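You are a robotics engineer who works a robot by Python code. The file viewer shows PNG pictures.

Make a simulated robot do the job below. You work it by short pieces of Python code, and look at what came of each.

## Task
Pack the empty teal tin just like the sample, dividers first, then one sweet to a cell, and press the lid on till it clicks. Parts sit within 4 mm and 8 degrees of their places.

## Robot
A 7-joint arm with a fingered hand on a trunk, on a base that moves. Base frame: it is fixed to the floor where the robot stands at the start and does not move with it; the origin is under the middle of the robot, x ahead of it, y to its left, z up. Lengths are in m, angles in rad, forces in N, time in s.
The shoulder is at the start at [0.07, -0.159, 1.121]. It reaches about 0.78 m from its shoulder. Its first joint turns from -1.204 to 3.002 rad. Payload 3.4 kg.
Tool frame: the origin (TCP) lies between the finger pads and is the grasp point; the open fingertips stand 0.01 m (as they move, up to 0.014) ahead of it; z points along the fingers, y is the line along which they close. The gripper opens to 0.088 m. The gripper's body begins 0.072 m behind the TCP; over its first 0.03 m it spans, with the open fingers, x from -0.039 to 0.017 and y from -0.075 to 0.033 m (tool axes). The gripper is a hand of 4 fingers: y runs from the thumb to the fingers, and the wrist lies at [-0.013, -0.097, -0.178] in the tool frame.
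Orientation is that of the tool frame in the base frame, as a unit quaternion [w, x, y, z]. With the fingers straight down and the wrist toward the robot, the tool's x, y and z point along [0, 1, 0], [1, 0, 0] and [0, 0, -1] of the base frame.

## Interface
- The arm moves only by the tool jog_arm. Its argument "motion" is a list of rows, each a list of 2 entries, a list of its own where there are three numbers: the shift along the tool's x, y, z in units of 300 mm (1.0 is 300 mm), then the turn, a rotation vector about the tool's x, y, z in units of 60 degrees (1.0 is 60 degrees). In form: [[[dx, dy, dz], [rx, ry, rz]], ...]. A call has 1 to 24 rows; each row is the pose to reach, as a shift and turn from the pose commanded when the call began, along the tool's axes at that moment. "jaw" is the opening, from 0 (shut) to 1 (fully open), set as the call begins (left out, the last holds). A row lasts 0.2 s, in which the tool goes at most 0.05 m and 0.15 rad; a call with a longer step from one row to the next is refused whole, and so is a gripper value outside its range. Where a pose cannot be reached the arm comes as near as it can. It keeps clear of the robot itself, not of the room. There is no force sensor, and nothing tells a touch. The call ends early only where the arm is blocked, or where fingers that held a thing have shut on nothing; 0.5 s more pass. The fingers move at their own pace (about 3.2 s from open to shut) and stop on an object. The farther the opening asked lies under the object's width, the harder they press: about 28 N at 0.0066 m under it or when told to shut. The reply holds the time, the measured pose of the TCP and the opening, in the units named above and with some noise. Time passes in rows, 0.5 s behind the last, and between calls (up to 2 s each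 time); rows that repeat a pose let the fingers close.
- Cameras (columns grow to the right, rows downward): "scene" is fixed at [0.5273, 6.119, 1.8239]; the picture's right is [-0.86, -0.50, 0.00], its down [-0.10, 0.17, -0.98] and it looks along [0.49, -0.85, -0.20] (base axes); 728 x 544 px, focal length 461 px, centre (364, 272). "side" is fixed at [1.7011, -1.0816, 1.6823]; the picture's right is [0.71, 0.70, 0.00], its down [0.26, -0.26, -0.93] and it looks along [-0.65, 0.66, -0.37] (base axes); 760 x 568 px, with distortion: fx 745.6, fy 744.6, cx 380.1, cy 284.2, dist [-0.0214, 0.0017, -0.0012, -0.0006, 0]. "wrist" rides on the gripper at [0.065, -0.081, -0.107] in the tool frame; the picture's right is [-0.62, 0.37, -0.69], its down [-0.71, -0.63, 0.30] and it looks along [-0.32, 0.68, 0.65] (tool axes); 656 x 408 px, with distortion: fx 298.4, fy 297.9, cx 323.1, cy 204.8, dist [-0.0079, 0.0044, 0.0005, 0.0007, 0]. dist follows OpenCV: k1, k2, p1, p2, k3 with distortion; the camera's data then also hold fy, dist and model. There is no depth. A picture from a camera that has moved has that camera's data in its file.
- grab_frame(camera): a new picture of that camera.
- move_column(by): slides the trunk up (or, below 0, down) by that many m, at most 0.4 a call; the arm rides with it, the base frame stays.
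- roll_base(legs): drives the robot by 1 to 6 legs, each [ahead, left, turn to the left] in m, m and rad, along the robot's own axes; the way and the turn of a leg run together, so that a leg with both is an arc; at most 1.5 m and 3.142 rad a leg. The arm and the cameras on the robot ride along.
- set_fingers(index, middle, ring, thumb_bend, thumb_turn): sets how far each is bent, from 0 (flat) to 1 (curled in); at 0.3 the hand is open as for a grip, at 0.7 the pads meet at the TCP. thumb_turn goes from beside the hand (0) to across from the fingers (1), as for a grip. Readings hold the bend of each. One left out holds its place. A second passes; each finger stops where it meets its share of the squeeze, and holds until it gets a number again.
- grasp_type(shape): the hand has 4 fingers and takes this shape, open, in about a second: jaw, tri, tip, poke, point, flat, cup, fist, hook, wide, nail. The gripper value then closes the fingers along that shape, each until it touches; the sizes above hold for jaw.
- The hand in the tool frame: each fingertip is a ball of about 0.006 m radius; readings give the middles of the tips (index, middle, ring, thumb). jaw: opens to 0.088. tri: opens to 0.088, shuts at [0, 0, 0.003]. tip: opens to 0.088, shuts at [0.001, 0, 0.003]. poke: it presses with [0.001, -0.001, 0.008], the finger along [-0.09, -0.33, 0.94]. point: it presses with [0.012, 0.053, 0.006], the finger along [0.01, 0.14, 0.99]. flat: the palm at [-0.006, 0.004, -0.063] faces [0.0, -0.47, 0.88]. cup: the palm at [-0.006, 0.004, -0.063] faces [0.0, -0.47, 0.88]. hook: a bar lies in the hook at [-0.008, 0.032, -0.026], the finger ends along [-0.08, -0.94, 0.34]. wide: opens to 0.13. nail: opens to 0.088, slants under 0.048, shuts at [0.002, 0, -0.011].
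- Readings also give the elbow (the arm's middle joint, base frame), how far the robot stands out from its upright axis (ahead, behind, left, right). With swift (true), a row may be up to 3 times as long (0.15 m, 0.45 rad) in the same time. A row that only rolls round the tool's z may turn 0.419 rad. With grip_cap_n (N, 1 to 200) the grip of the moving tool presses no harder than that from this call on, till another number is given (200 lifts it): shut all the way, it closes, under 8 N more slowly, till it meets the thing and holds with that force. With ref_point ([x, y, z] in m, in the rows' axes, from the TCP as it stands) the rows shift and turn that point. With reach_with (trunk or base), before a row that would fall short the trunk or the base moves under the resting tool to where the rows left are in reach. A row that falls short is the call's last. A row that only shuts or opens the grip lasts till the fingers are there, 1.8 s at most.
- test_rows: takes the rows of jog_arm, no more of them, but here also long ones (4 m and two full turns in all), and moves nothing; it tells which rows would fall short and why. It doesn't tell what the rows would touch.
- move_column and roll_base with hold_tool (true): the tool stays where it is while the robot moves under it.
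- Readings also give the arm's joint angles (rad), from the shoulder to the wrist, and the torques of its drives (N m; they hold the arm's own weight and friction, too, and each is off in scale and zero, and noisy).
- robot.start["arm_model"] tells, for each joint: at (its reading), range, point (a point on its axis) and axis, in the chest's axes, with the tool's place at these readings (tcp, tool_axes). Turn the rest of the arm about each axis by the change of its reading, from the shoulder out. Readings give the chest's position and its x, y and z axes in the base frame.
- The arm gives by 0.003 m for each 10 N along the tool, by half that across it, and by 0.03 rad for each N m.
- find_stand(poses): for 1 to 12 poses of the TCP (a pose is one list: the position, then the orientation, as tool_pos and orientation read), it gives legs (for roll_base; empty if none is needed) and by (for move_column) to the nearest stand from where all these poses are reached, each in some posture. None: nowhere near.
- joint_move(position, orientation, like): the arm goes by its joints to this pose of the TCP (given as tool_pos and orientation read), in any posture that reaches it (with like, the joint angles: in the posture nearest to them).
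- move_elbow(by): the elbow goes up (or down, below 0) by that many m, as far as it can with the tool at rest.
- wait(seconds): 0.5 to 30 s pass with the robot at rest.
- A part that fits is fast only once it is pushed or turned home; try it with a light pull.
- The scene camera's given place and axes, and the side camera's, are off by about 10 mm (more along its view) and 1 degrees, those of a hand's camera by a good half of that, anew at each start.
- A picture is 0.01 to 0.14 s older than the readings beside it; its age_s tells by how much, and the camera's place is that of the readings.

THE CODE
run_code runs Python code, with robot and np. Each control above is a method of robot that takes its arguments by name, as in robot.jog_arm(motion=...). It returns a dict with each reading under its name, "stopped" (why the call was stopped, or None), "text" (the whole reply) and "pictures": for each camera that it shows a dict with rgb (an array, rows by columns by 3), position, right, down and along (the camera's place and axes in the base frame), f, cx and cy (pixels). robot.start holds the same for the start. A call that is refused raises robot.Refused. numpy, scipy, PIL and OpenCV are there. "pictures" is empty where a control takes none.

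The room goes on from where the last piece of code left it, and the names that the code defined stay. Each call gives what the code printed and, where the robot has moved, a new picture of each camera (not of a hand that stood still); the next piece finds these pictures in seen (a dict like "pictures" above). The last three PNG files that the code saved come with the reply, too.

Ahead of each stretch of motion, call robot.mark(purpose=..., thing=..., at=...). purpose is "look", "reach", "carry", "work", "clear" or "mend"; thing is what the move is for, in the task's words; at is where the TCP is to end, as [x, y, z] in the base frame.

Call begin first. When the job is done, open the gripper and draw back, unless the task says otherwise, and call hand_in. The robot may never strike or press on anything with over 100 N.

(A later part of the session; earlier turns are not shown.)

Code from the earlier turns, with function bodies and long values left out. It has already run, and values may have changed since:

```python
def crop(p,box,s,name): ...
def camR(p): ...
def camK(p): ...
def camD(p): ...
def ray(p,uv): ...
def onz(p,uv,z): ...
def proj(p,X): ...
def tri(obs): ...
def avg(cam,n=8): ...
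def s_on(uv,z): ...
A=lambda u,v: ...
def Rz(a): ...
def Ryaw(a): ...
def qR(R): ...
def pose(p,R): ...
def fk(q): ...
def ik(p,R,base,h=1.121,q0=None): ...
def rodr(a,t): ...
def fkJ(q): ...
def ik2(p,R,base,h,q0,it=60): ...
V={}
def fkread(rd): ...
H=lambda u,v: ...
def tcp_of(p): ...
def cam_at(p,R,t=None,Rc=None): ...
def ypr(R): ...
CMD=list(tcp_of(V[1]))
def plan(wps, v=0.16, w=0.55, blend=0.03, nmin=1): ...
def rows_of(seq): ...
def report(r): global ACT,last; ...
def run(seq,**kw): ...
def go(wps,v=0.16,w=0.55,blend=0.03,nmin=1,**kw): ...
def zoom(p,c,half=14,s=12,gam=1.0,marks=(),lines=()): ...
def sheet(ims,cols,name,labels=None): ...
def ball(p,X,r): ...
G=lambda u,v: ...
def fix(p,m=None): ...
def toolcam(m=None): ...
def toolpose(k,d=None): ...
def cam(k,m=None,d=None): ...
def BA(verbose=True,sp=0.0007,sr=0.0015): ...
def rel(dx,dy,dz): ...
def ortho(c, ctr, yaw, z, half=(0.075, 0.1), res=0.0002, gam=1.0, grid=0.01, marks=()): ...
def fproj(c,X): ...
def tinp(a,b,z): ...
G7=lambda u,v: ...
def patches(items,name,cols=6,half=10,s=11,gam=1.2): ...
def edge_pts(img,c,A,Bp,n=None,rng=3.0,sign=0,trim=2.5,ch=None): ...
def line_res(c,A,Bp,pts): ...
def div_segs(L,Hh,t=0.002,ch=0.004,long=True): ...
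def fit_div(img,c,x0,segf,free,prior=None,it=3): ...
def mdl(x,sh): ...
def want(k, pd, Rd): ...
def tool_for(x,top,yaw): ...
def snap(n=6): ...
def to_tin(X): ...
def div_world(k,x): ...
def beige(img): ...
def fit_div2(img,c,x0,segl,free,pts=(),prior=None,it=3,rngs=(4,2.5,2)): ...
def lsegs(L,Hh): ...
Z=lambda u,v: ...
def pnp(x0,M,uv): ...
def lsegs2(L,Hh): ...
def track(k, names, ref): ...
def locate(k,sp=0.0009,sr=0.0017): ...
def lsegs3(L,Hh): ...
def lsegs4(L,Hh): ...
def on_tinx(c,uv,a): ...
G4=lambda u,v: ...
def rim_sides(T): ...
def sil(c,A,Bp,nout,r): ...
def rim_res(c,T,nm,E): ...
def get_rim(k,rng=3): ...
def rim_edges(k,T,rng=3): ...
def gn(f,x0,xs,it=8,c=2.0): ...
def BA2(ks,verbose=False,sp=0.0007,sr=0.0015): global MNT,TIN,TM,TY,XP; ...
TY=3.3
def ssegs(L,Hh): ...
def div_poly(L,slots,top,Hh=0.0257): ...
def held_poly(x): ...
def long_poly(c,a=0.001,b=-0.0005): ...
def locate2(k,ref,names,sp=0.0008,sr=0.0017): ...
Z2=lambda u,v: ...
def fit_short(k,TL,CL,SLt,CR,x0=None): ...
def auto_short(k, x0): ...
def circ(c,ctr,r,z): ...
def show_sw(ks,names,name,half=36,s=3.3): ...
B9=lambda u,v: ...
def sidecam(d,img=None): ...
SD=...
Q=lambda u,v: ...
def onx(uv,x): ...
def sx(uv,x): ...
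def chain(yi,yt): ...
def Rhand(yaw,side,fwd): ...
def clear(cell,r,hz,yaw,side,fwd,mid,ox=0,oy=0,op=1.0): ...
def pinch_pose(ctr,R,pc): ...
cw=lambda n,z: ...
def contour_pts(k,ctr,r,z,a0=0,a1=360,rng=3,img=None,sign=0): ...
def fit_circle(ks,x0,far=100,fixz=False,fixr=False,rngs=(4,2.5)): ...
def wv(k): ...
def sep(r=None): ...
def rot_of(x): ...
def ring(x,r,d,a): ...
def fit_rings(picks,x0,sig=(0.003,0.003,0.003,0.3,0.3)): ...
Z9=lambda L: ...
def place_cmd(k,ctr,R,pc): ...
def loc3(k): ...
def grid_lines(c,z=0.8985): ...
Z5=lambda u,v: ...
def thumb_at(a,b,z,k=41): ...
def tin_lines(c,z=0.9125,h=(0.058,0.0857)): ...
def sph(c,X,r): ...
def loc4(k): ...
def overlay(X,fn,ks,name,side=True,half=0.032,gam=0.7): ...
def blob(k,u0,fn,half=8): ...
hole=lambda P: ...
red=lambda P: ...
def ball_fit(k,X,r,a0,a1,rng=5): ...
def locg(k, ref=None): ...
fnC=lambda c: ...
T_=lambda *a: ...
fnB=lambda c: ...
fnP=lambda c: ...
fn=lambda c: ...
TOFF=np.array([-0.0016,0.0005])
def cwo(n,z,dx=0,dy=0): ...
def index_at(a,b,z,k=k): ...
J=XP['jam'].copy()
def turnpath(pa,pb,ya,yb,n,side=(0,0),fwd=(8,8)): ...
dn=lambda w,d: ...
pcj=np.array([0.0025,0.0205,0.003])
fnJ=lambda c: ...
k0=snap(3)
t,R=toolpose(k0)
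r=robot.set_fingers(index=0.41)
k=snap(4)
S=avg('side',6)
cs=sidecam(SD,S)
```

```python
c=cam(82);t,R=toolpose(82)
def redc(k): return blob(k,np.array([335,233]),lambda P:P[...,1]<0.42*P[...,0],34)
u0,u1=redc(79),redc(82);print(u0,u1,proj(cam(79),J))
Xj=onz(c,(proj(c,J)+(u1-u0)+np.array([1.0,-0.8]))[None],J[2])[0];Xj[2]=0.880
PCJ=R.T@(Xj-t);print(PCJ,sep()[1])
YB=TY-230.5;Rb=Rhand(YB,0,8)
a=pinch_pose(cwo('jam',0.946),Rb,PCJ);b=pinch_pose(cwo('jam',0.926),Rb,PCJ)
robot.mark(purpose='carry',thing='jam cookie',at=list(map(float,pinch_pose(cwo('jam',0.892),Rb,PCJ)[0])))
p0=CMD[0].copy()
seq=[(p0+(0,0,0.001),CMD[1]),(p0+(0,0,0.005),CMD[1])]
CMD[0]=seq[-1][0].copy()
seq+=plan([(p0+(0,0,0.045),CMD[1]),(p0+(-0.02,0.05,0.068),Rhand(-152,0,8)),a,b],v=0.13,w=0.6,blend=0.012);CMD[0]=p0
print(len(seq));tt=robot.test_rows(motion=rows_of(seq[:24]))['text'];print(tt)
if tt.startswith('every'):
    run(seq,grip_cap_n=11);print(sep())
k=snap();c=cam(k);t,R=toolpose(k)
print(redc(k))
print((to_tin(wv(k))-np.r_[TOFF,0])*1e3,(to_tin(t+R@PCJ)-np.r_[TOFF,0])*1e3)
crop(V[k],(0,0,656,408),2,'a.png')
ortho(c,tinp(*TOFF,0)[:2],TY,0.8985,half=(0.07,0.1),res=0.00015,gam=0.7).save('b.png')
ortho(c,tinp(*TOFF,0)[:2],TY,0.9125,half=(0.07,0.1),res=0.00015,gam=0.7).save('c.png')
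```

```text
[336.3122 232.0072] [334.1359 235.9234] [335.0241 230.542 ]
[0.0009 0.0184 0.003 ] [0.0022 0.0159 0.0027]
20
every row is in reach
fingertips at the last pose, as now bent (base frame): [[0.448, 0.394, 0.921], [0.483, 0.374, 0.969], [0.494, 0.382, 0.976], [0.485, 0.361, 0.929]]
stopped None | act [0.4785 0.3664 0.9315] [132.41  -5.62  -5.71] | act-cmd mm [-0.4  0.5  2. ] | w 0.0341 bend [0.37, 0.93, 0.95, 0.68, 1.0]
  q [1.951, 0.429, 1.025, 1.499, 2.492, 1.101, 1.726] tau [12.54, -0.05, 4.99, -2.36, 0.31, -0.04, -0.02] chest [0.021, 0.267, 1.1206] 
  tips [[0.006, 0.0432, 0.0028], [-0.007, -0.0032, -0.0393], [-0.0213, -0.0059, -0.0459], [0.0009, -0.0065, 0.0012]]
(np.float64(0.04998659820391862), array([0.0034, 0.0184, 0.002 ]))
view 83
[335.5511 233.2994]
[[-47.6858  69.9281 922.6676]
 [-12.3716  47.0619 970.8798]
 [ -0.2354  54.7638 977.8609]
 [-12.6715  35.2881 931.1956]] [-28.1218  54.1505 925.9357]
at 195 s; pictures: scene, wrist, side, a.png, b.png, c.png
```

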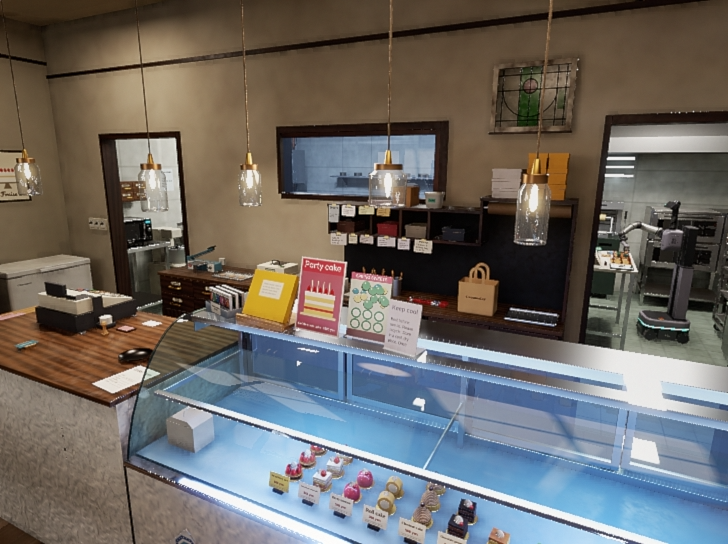

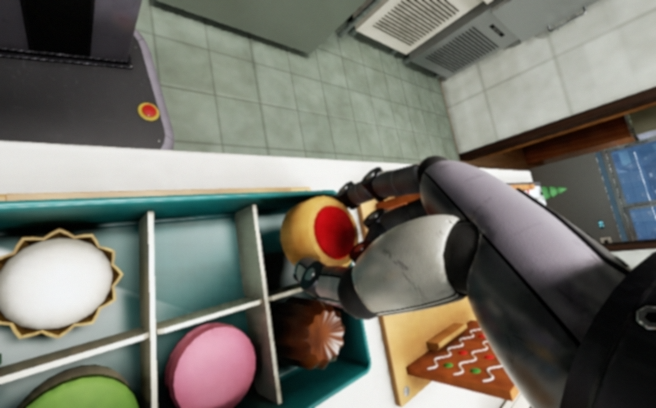

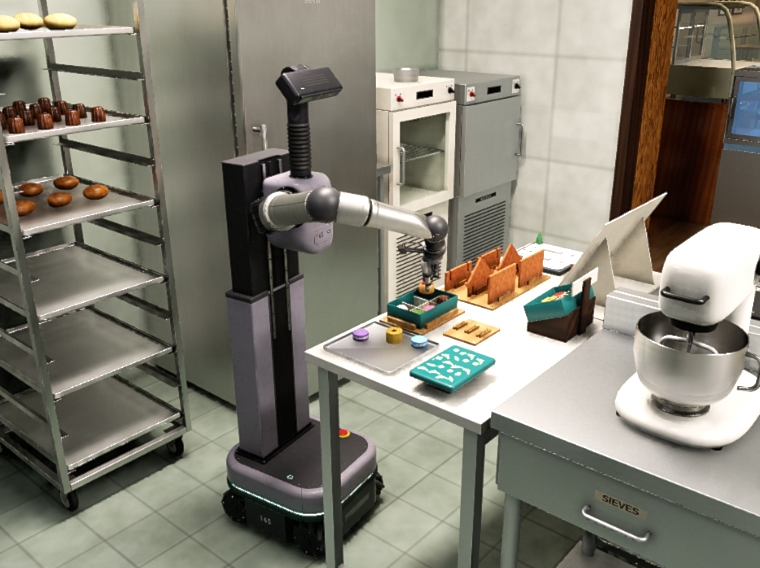

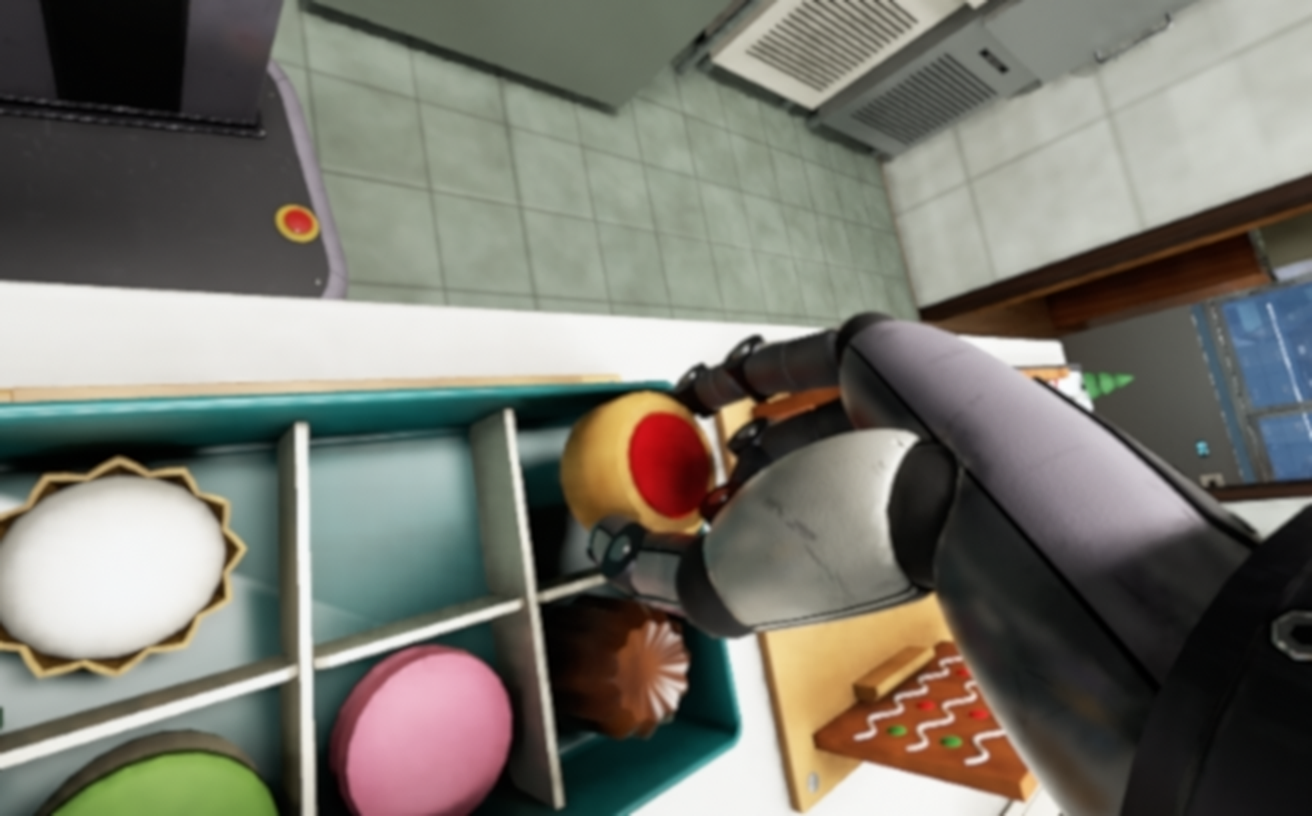

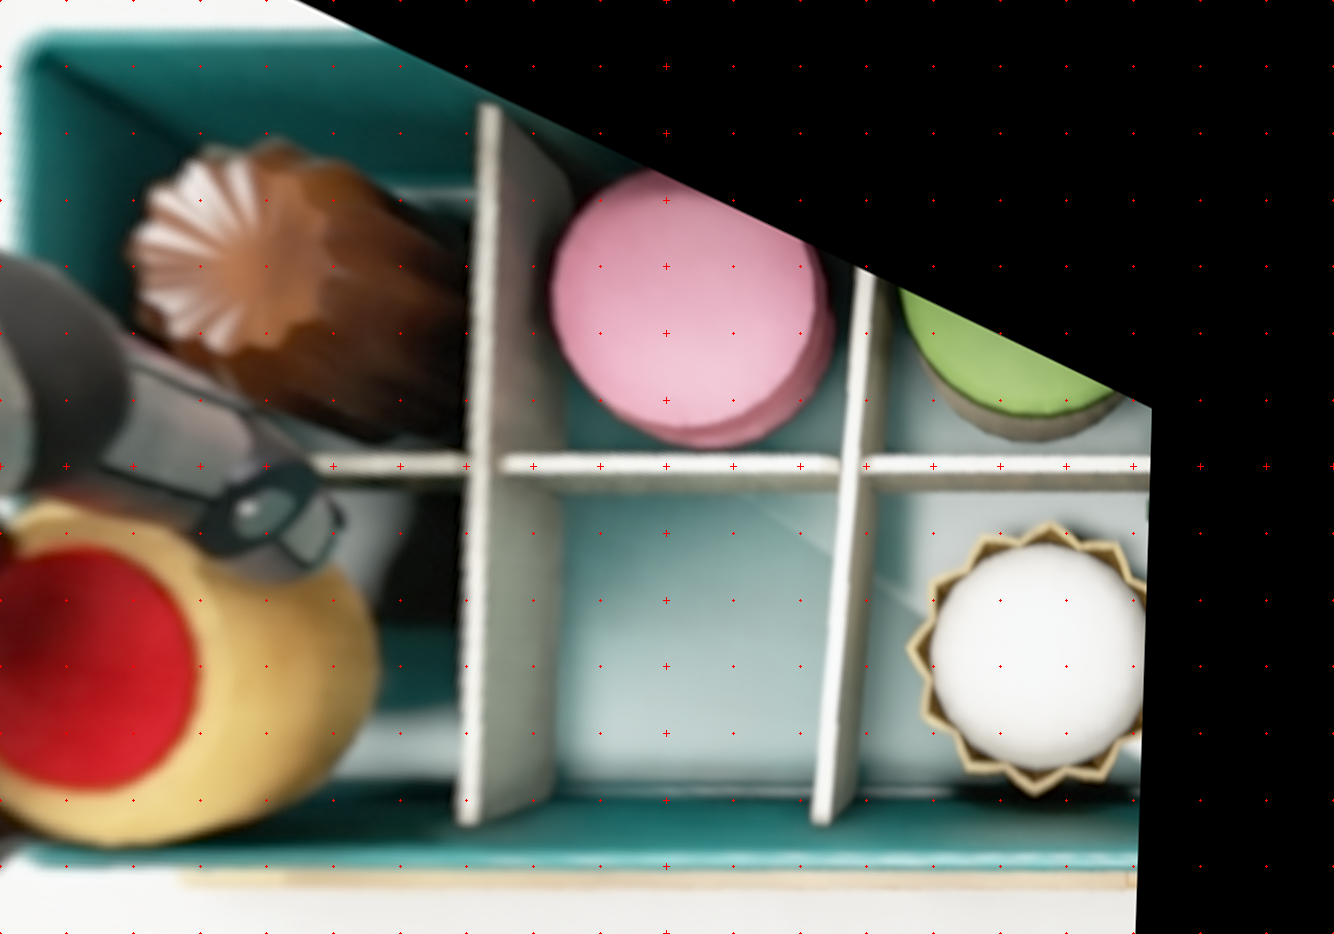

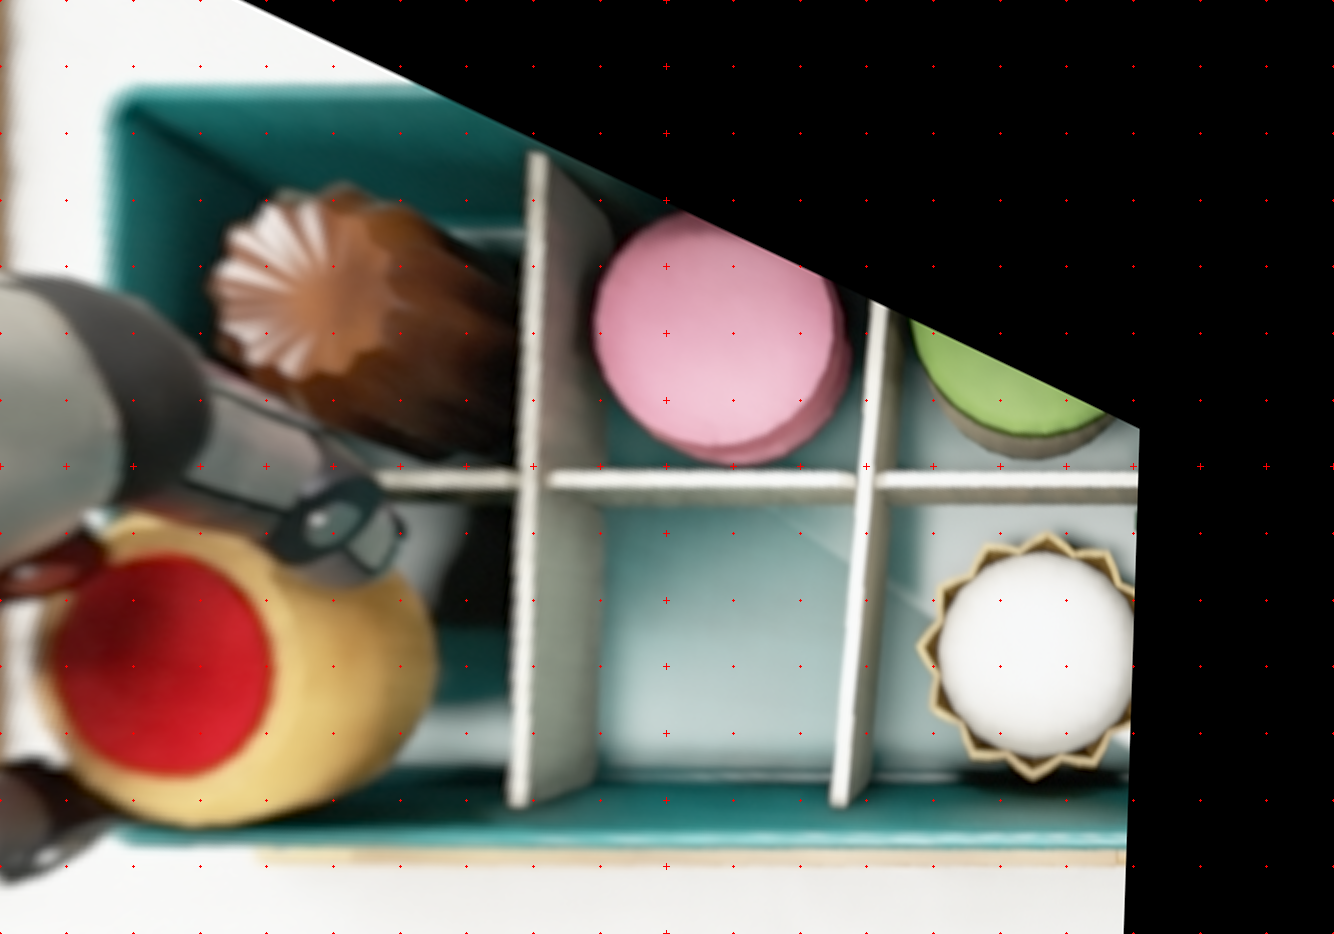

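```python
k=83;c=cam(k);t,R=toolpose(k)
c82=cam(82);t82,R82=toolpose(82)
Xj=onz(c82,(proj(c82,J)+(redc(83)-u0)+np.array([1.0,-0.8]))[None],J[2])[0];Xj[2]=0.880
PCJ=R82.T@(Xj-t82);print(PCJ)
X=t+R@PCJ
fn=lambda c:[circ(c,X,0.014,X[2]+0.009),circ(c,X,0.021,X[2]+0.005),circ(c,X,0.021,X[2]-0.011)]
S=avg('side',8);cs=sidecam(SD,S)
zoom(V[k],(325,226),(65,65),7,0.8,lines=fn(c)+[sph(c,wv(k)[0],0.006),sph(c,wv(k)[3],0.006)]).save('a.png')
zoom(cs,proj(cs,X),22,20,0.8,lines=fn(cs)+[sph(cs,wv(k)[0],0.006),sph(cs,wv(k)[3],0.006)]+tin_lines(cs)).save('c.png')
```

```text
[0.001  0.0202 0.0028]
at 195 s; pictures: a.png, c.png
```

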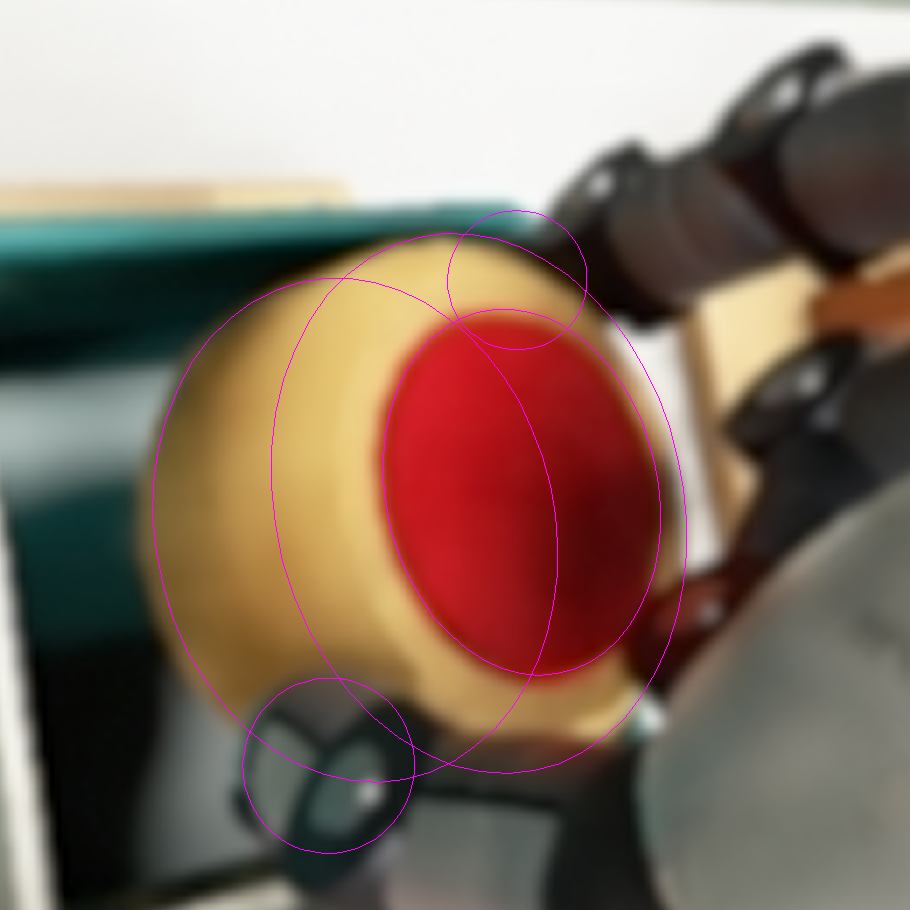

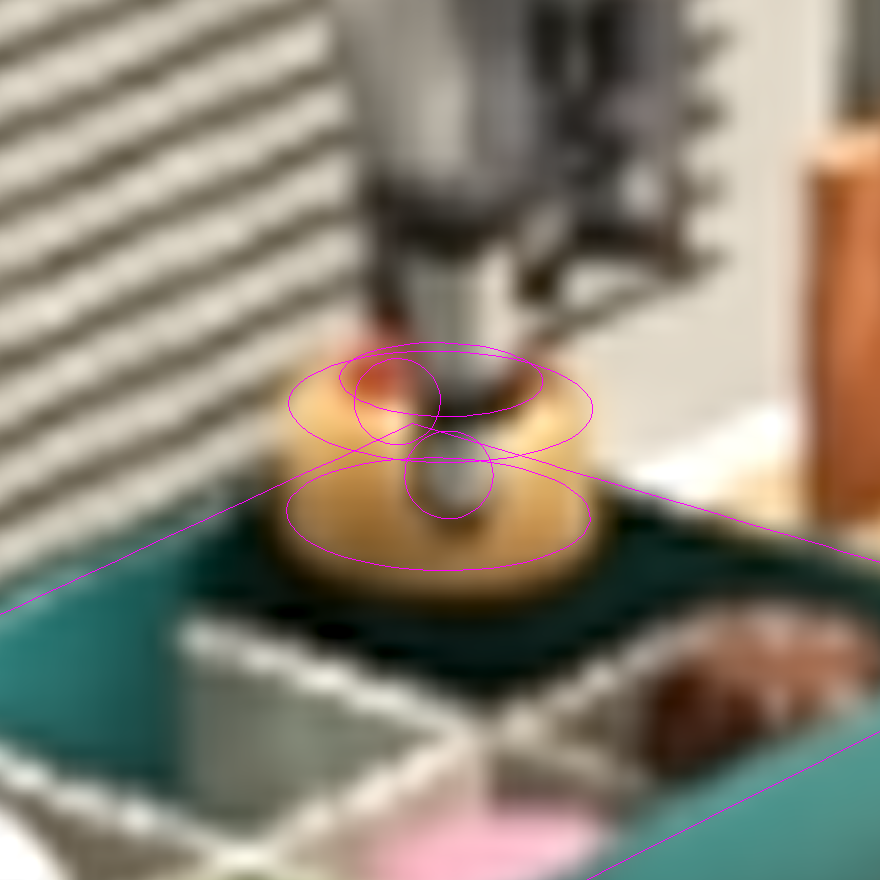

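```python
Rd=Rz(3)@R
w1=place_cmd(83,cwo('jam',0.917,1.0,-0.6),Rd,PCJ);w2=place_cmd(83,cwo('jam',0.902,1.0,-0.6),Rd,PCJ)
go([w1,w2],v=0.035,blend=0.003);print(sep())
k=snap();c=cam(k);t,R=toolpose(k)
print(redc(k))
print((to_tin(wv(k))-np.r_[TOFF,0])*1e3,(to_tin(t+R@PCJ)-np.r_[TOFF,0])*1e3)
ortho(c,tinp(*TOFF,0)[:2],TY,0.8985,half=(0.07,0.1),res=0.00015,gam=0.7).save('b.png')
```

```text
stopped None | act [0.484  0.3671 0.9075] [135.53  -5.89  -5.4 ] | act-cmd mm [1.7 1.  2. ] | w 0.0341 bend [0.37, 0.93, 0.95, 0.68, 1.0]
  q [1.887, 0.407, 1.023, 1.445, 2.478, 1.112, 1.646] tau [12.83, -0.93, 5.1, -2.81, 0.36, 0.07, -0.02] chest [0.0217, 0.2675, 1.1197] 
  tips [[0.006, 0.0432, 0.0028], [-0.007, -0.0032, -0.0393], [-0.0213, -0.0059, -0.0459], [0.0009, -0.0065, 0.0012]]
(np.float64(0.04998659820391862), array([0.0034, 0.0184, 0.002 ]))
view 84
[336.4497 233.53  ]
[[-43.6871  68.6133 898.6748]
 [ -7.151   47.7028 946.8644]
 [  4.5539  56.0528 953.8367]
 [ -6.8382  35.9259 907.1812]] [-24.6131  55.1967 901.9364]
at 197 s; pictures: scene, wrist, side, b.png
```

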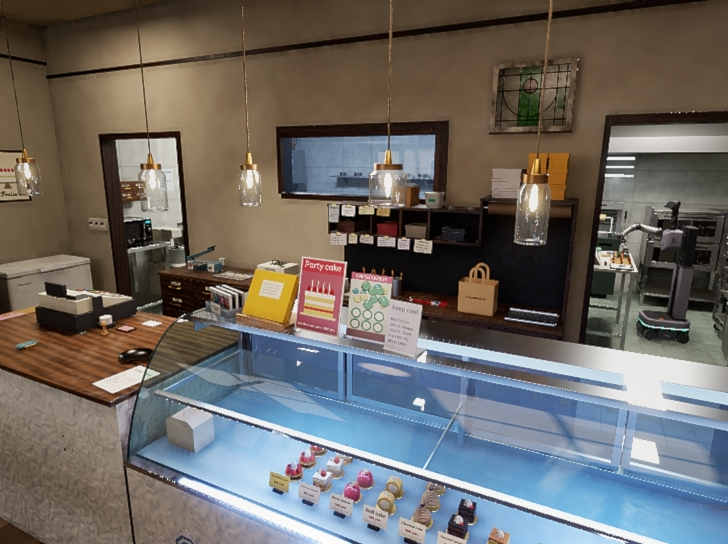

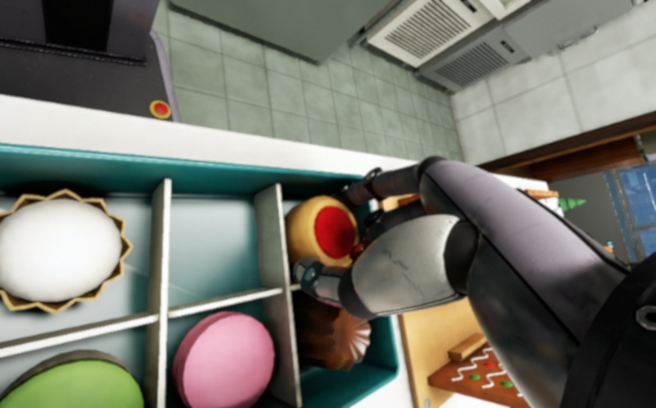

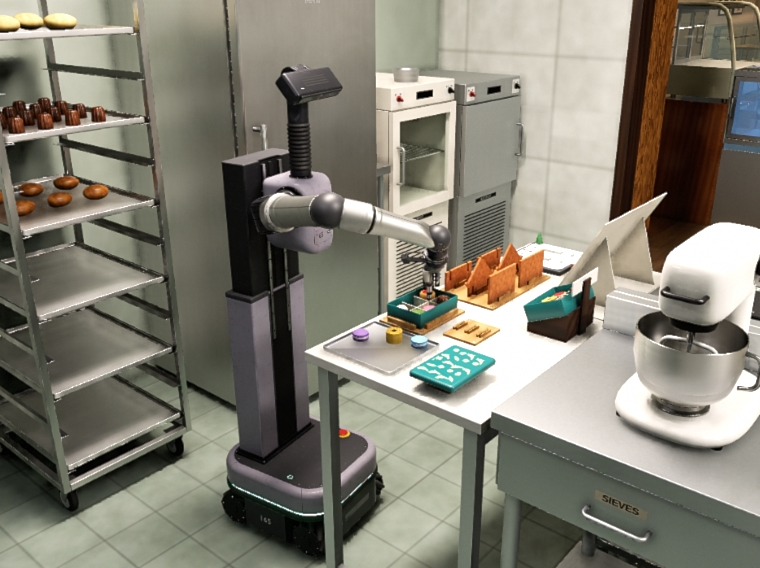

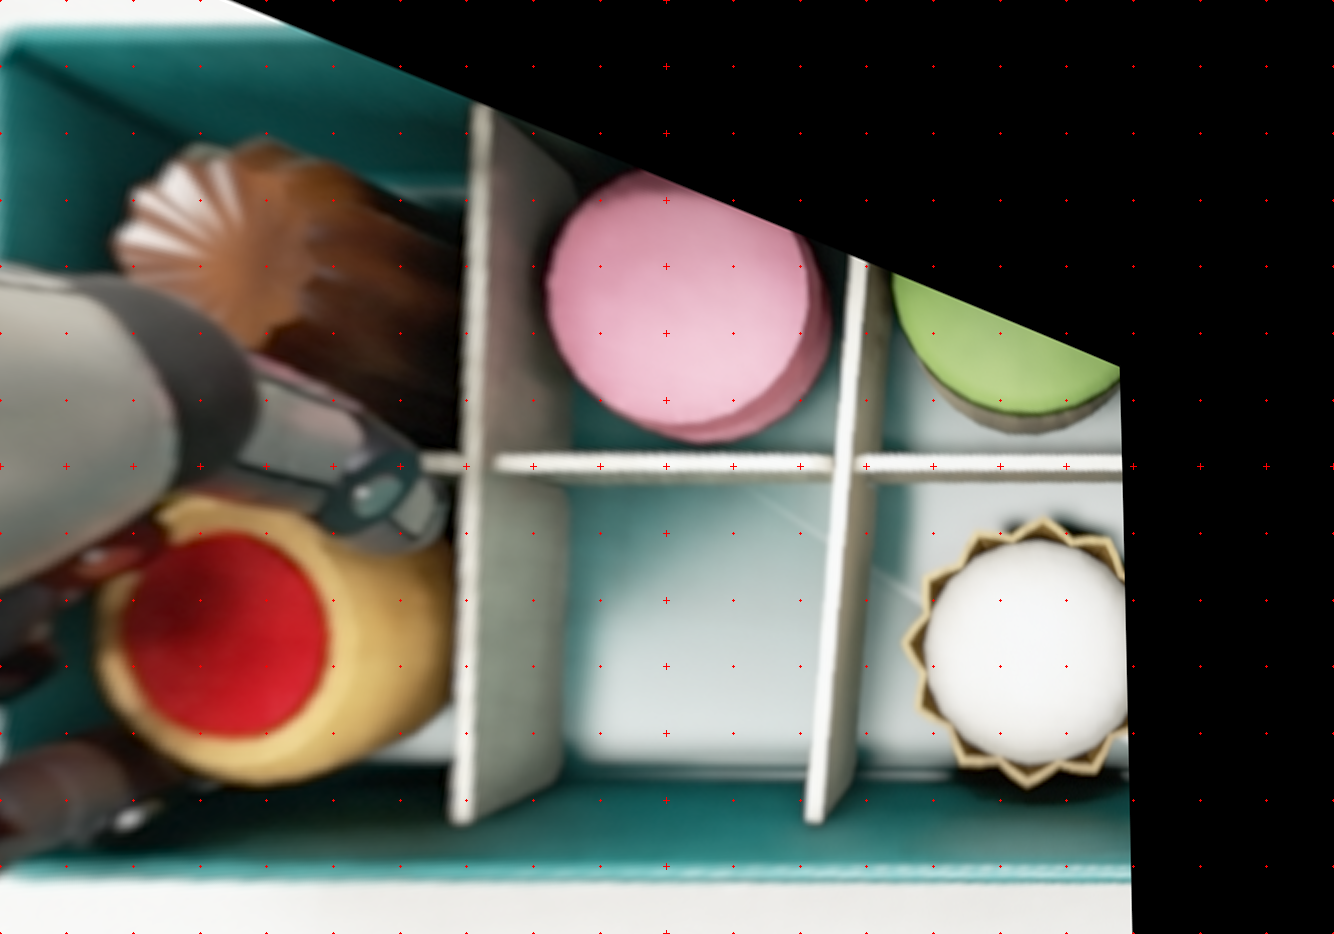

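```python
PCJ=PCJ+np.array([-0.0006,0,0])
Rd=Rz(2)@R
w1=place_cmd(84,cwo('jam',0.8985,1.7,0.5),Rd,PCJ);w2=place_cmd(84,cwo('jam',0.892,1.7,0.5),Rd,PCJ)
go([w1,w2],v=0.02,blend=0.002);print(sep())
k=snap();c=cam(k);t,R=toolpose(k)
print(redc(k))
print((to_tin(wv(k))-np.r_[TOFF,0])*1e3,(to_tin(t+R@PCJ)-np.r_[TOFF,0])*1e3)
ortho(c,tinp(*TOFF,0)[:2],TY,0.8985,half=(0.07,0.1),res=0.00015,gam=0.7).save('b.png')
```

```text
stopped None | act [0.4806 0.3674 0.8994] [137.42  -5.98  -5.38] | act-cmd mm [-0.3  0.6  3.8] | w 0.0341 bend [0.37, 0.93, 0.95, 0.68, 1.0]
  q [1.866, 0.394, 1.019, 1.436, 2.47, 1.114, 1.614] tau [13.03, -0.12, 4.97, -1.98, 0.4, 0.14, 0.03] chest [0.0218, 0.2674, 1.1197] 
  tips [[0.006, 0.0432, 0.0028], [-0.007, -0.0032, -0.0393], [-0.0213, -0.0059, -0.0459], [0.0009, -0.0065, 0.0012]]
(np.float64(0.04998659820391862), array([0.0034, 0.0184, 0.002 ]))
view 85
[336.7335 233.6861]
[[-47.9458  67.9359 890.5729]
 [-10.6696  48.3772 938.7633]
 [  0.7662  57.1269 945.6918]
 [-10.0327  36.4986 899.1142]] [-28.0088  55.581  893.843 ]
at 198 s; pictures: scene, wrist, side, b.png
```

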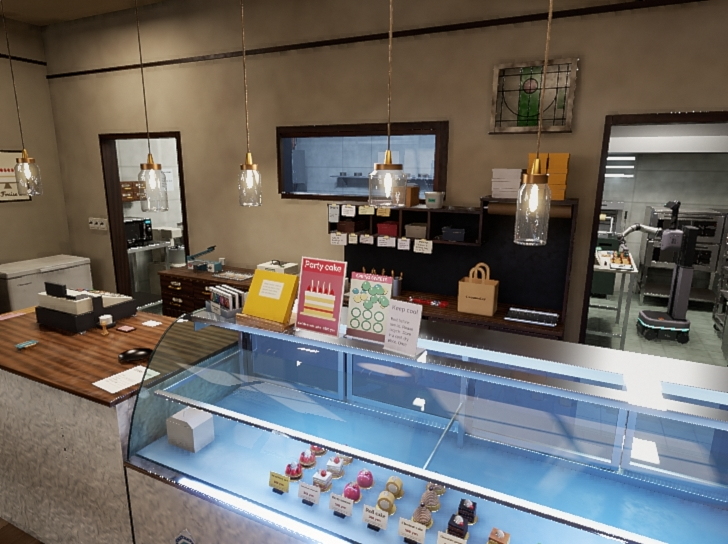

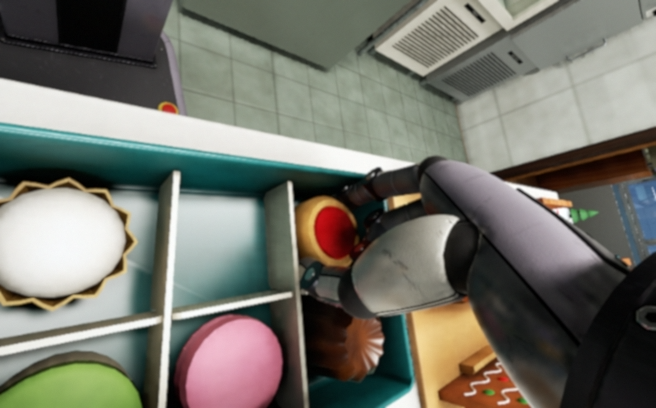

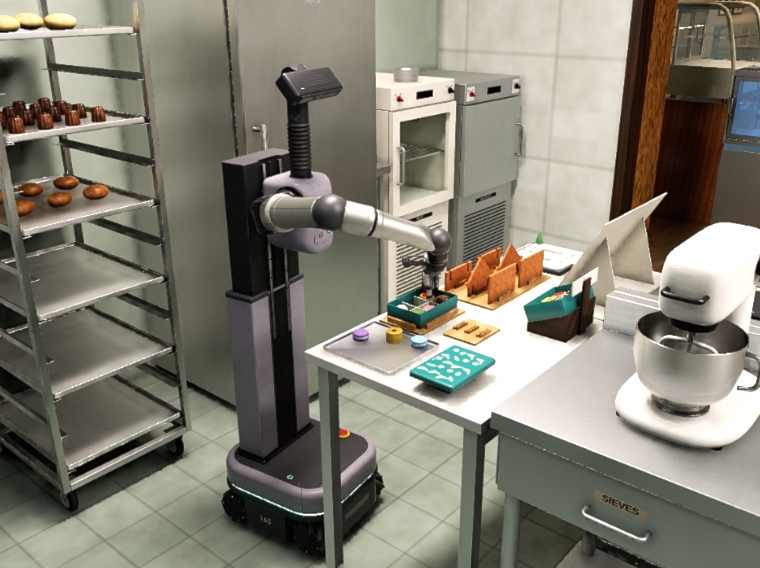

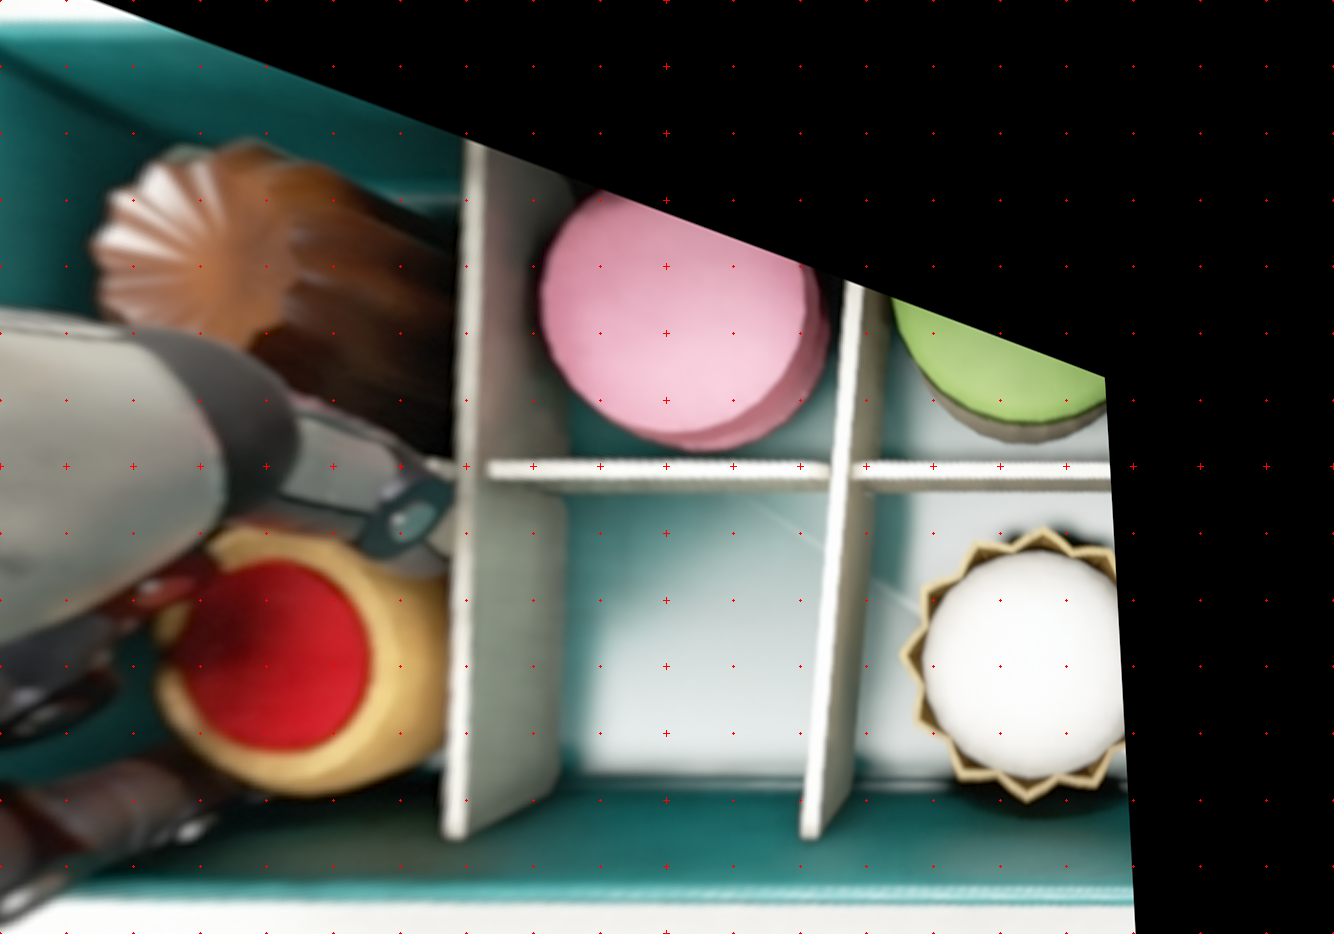

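```python
robot.mark(purpose='clear',thing='jam cookie',at=list(map(float,CMD[0]+(0,0,0.042))))
r=robot.set_fingers(index=0.31);report(r);print(sep())
k=snap();c=cam(k);t,R=toolpose(k)
print(redc(k))
print((to_tin(wv(k))-np.r_[TOFF,0])*1e3,(to_tin(t+R@PCJ)-np.r_[TOFF,0])*1e3)
ortho(c,tinp(*TOFF,0)[:2],TY,0.8985,half=(0.07,0.1),res=0.00015,gam=0.7).save('b.png')
sheet([zoom(V[kk],(325,226),(65,75),6,0.7) for kk in (k-1,k)],2,'a.png')
```

```text
stopped None | act [0.4817 0.3674 0.8979] [137.55  -5.94  -5.36] | act-cmd mm [0.8 0.6 2.4] | w 0.0357 bend [0.37, 0.93, 0.95, 0.67, 1.0]
  q [1.866, 0.394, 1.019, 1.438, 2.47, 1.114, 1.616] tau [13.63, -0.12, 5.14, -2.78, 0.29, -0.03, -0.01] chest [0.0215, 0.2674, 1.1197] 
  tips [[0.004, 0.0423, 0.0039], [-0.007, -0.0032, -0.0393], [-0.0213, -0.0059, -0.0459], [-0.0004, -0.0098, 0.0023]]
(np.float64(0.052309941693716305), array([0.0018, 0.0163, 0.0031]))
view 86
[335.4833 236.4264]
[[-44.7673  68.4737 888.1719]
 [ -9.5642  48.3281 937.288 ]
 [  1.8573  57.1021 944.2094]
 [ -5.6073  34.9358 897.0056]] [-26.9578  55.5049 892.3844]
at 199 s; pictures: scene, wrist, side, b.png, a.png
```

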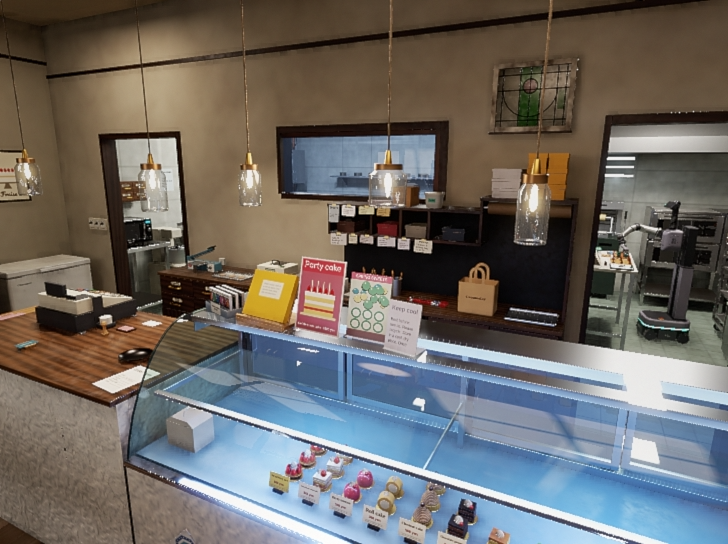

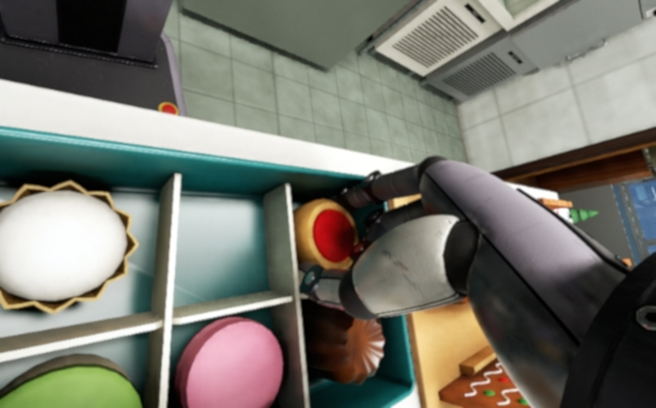

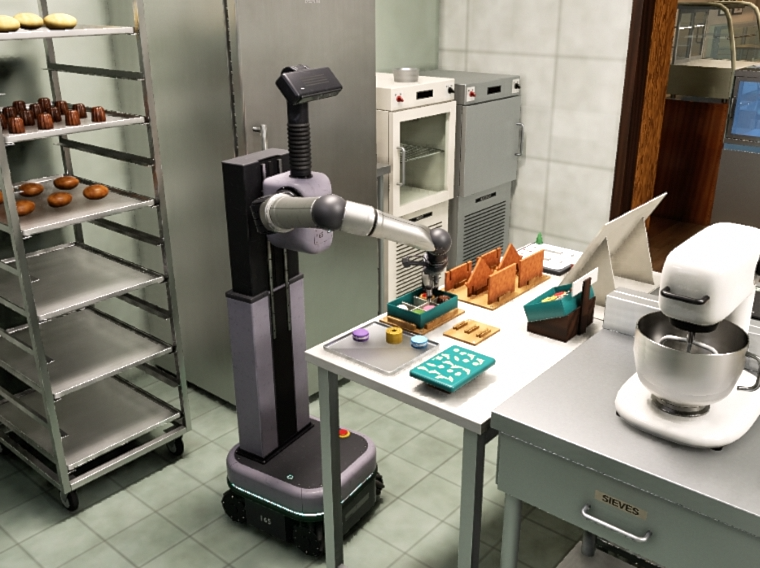

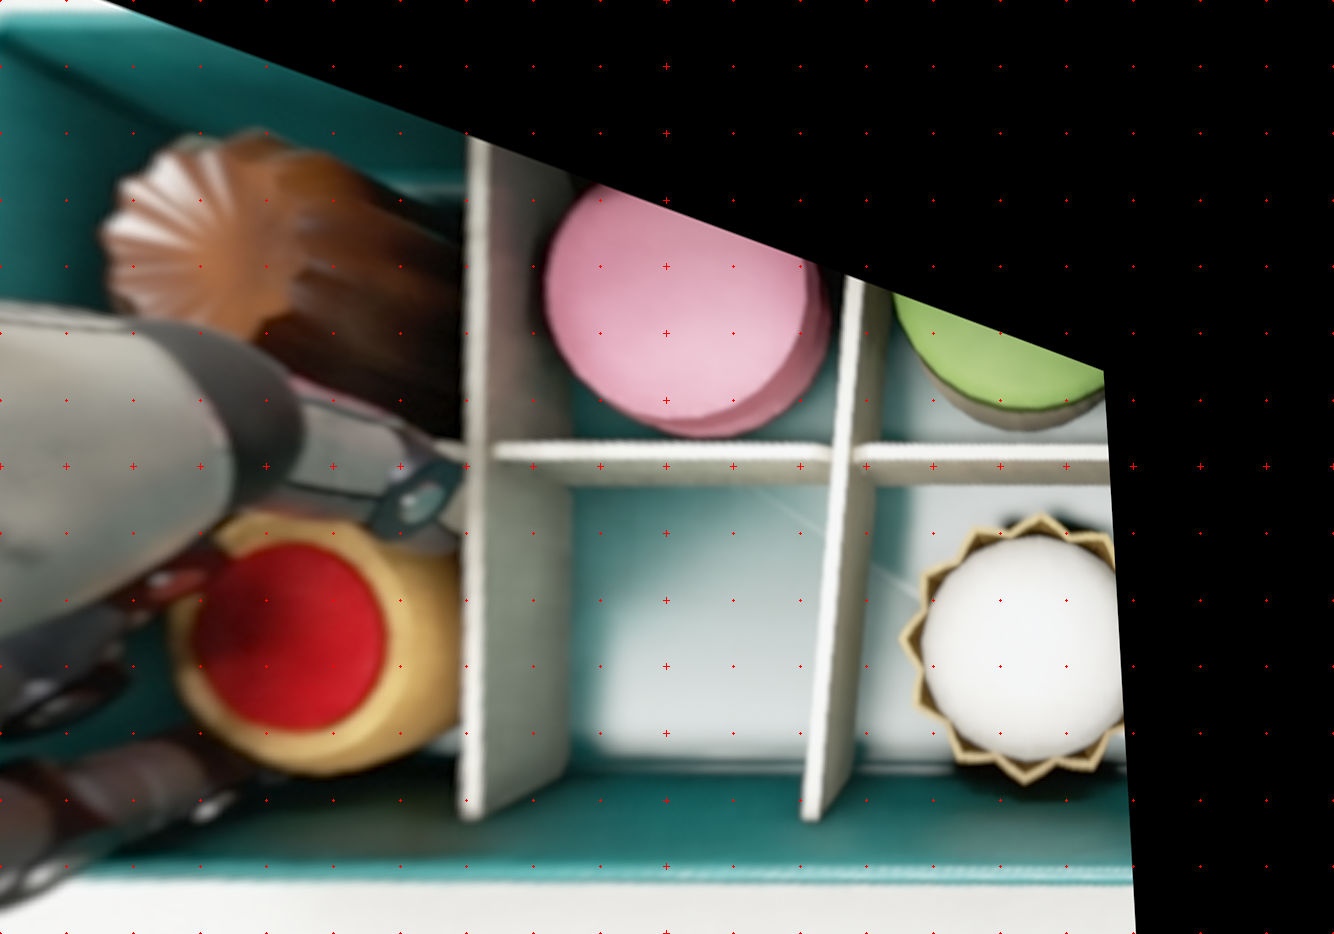

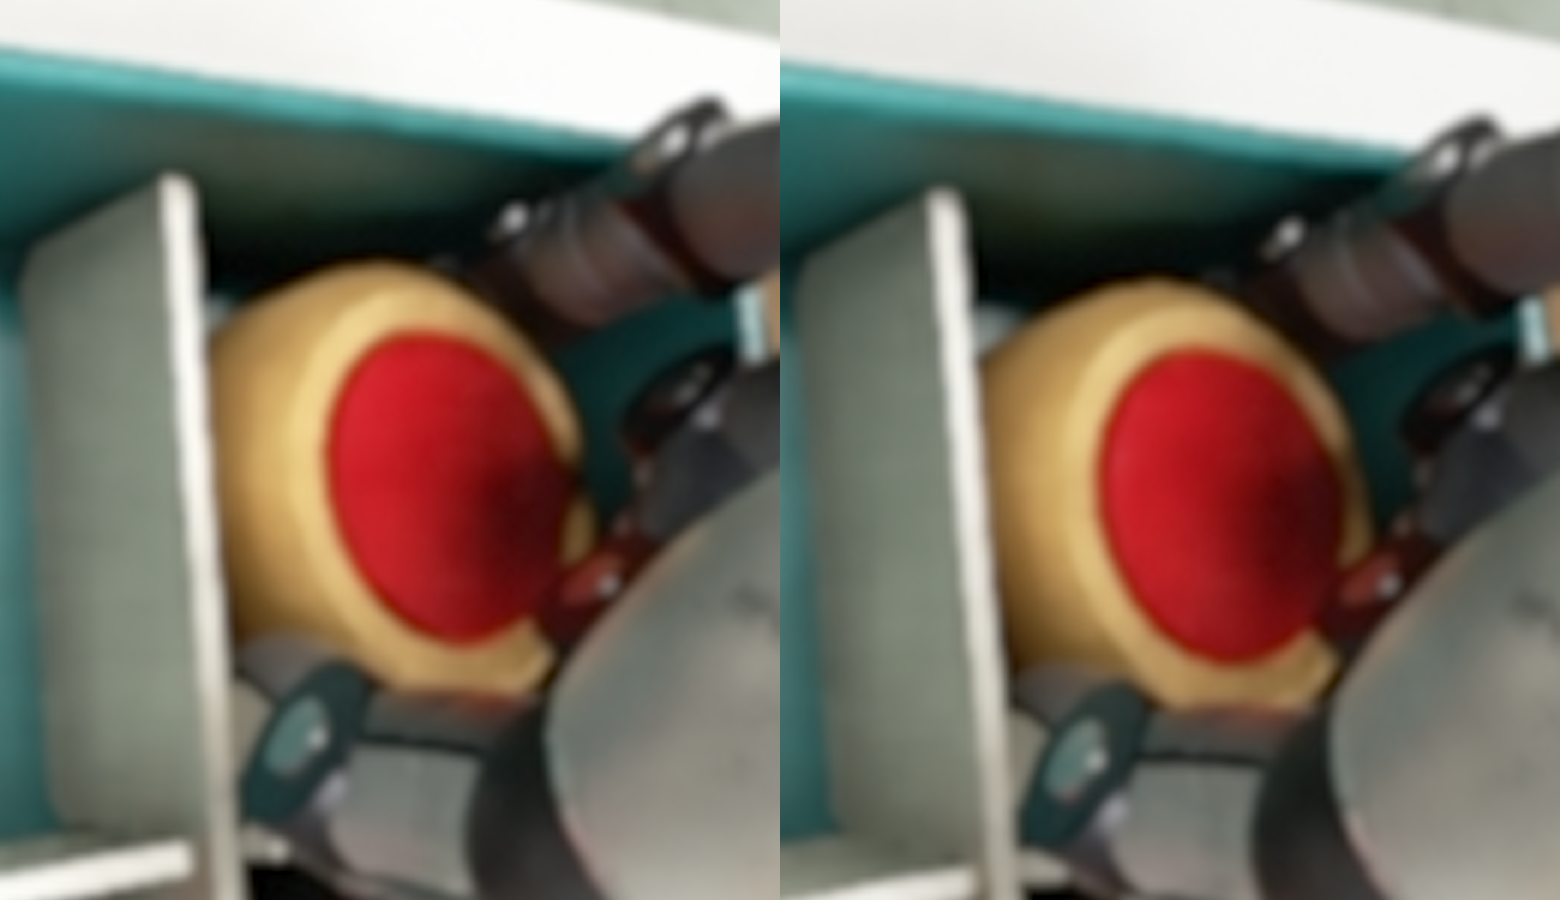

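```python
r=robot.set_fingers(index=0.285);report(r);print(sep())
k=snap();c=cam(k);t,R=toolpose(k)
print(redc(k))
print((to_tin(wv(k))-np.r_[TOFF,0])*1e3,(to_tin(t+R@PCJ)-np.r_[TOFF,0])*1e3)
ortho(c,tinp(*TOFF,0)[:2],TY,0.8985,half=(0.07,0.1),res=0.00015,gam=0.7).save('b.png')
sheet([zoom(V[kk],(325,226),(65,75),6,0.7) for kk in (k-1,k)],2,'a.png')
```

```text
stopped None | act [0.4828 0.3682 0.8958] [137.31  -5.96  -5.35] | act-cmd mm [1.9 1.4 0.2] | w 0.0414 bend [0.3, 0.93, 0.95, 0.67, 1.0]
  q [1.866, 0.394, 1.019, 1.436, 2.468, 1.112, 1.616] tau [12.99, -1.34, 5.24, -1.57, 0.64, 0.17, 0.07] chest [0.0223, 0.2662, 1.1194] 
  tips [[0.0031, 0.0488, 0.0016], [-0.007, -0.0032, -0.0393], [-0.0213, -0.0059, -0.0459], [0.0013, -0.0067, 0.0011]]
(np.float64(0.055531432540499075), array([0.0022, 0.0211, 0.0014]))
view 87
[336.2606 233.5404]
[[-47.5169  74.7963 887.3912]
 [ -8.3573  49.013  935.1465]
 [  3.0959  57.7353 942.0809]
 [ -7.9057  36.7557 895.6135]] [-25.6887  56.2875 890.2346]
at 200 s; pictures: scene, wrist, side, b.png, a.png
```

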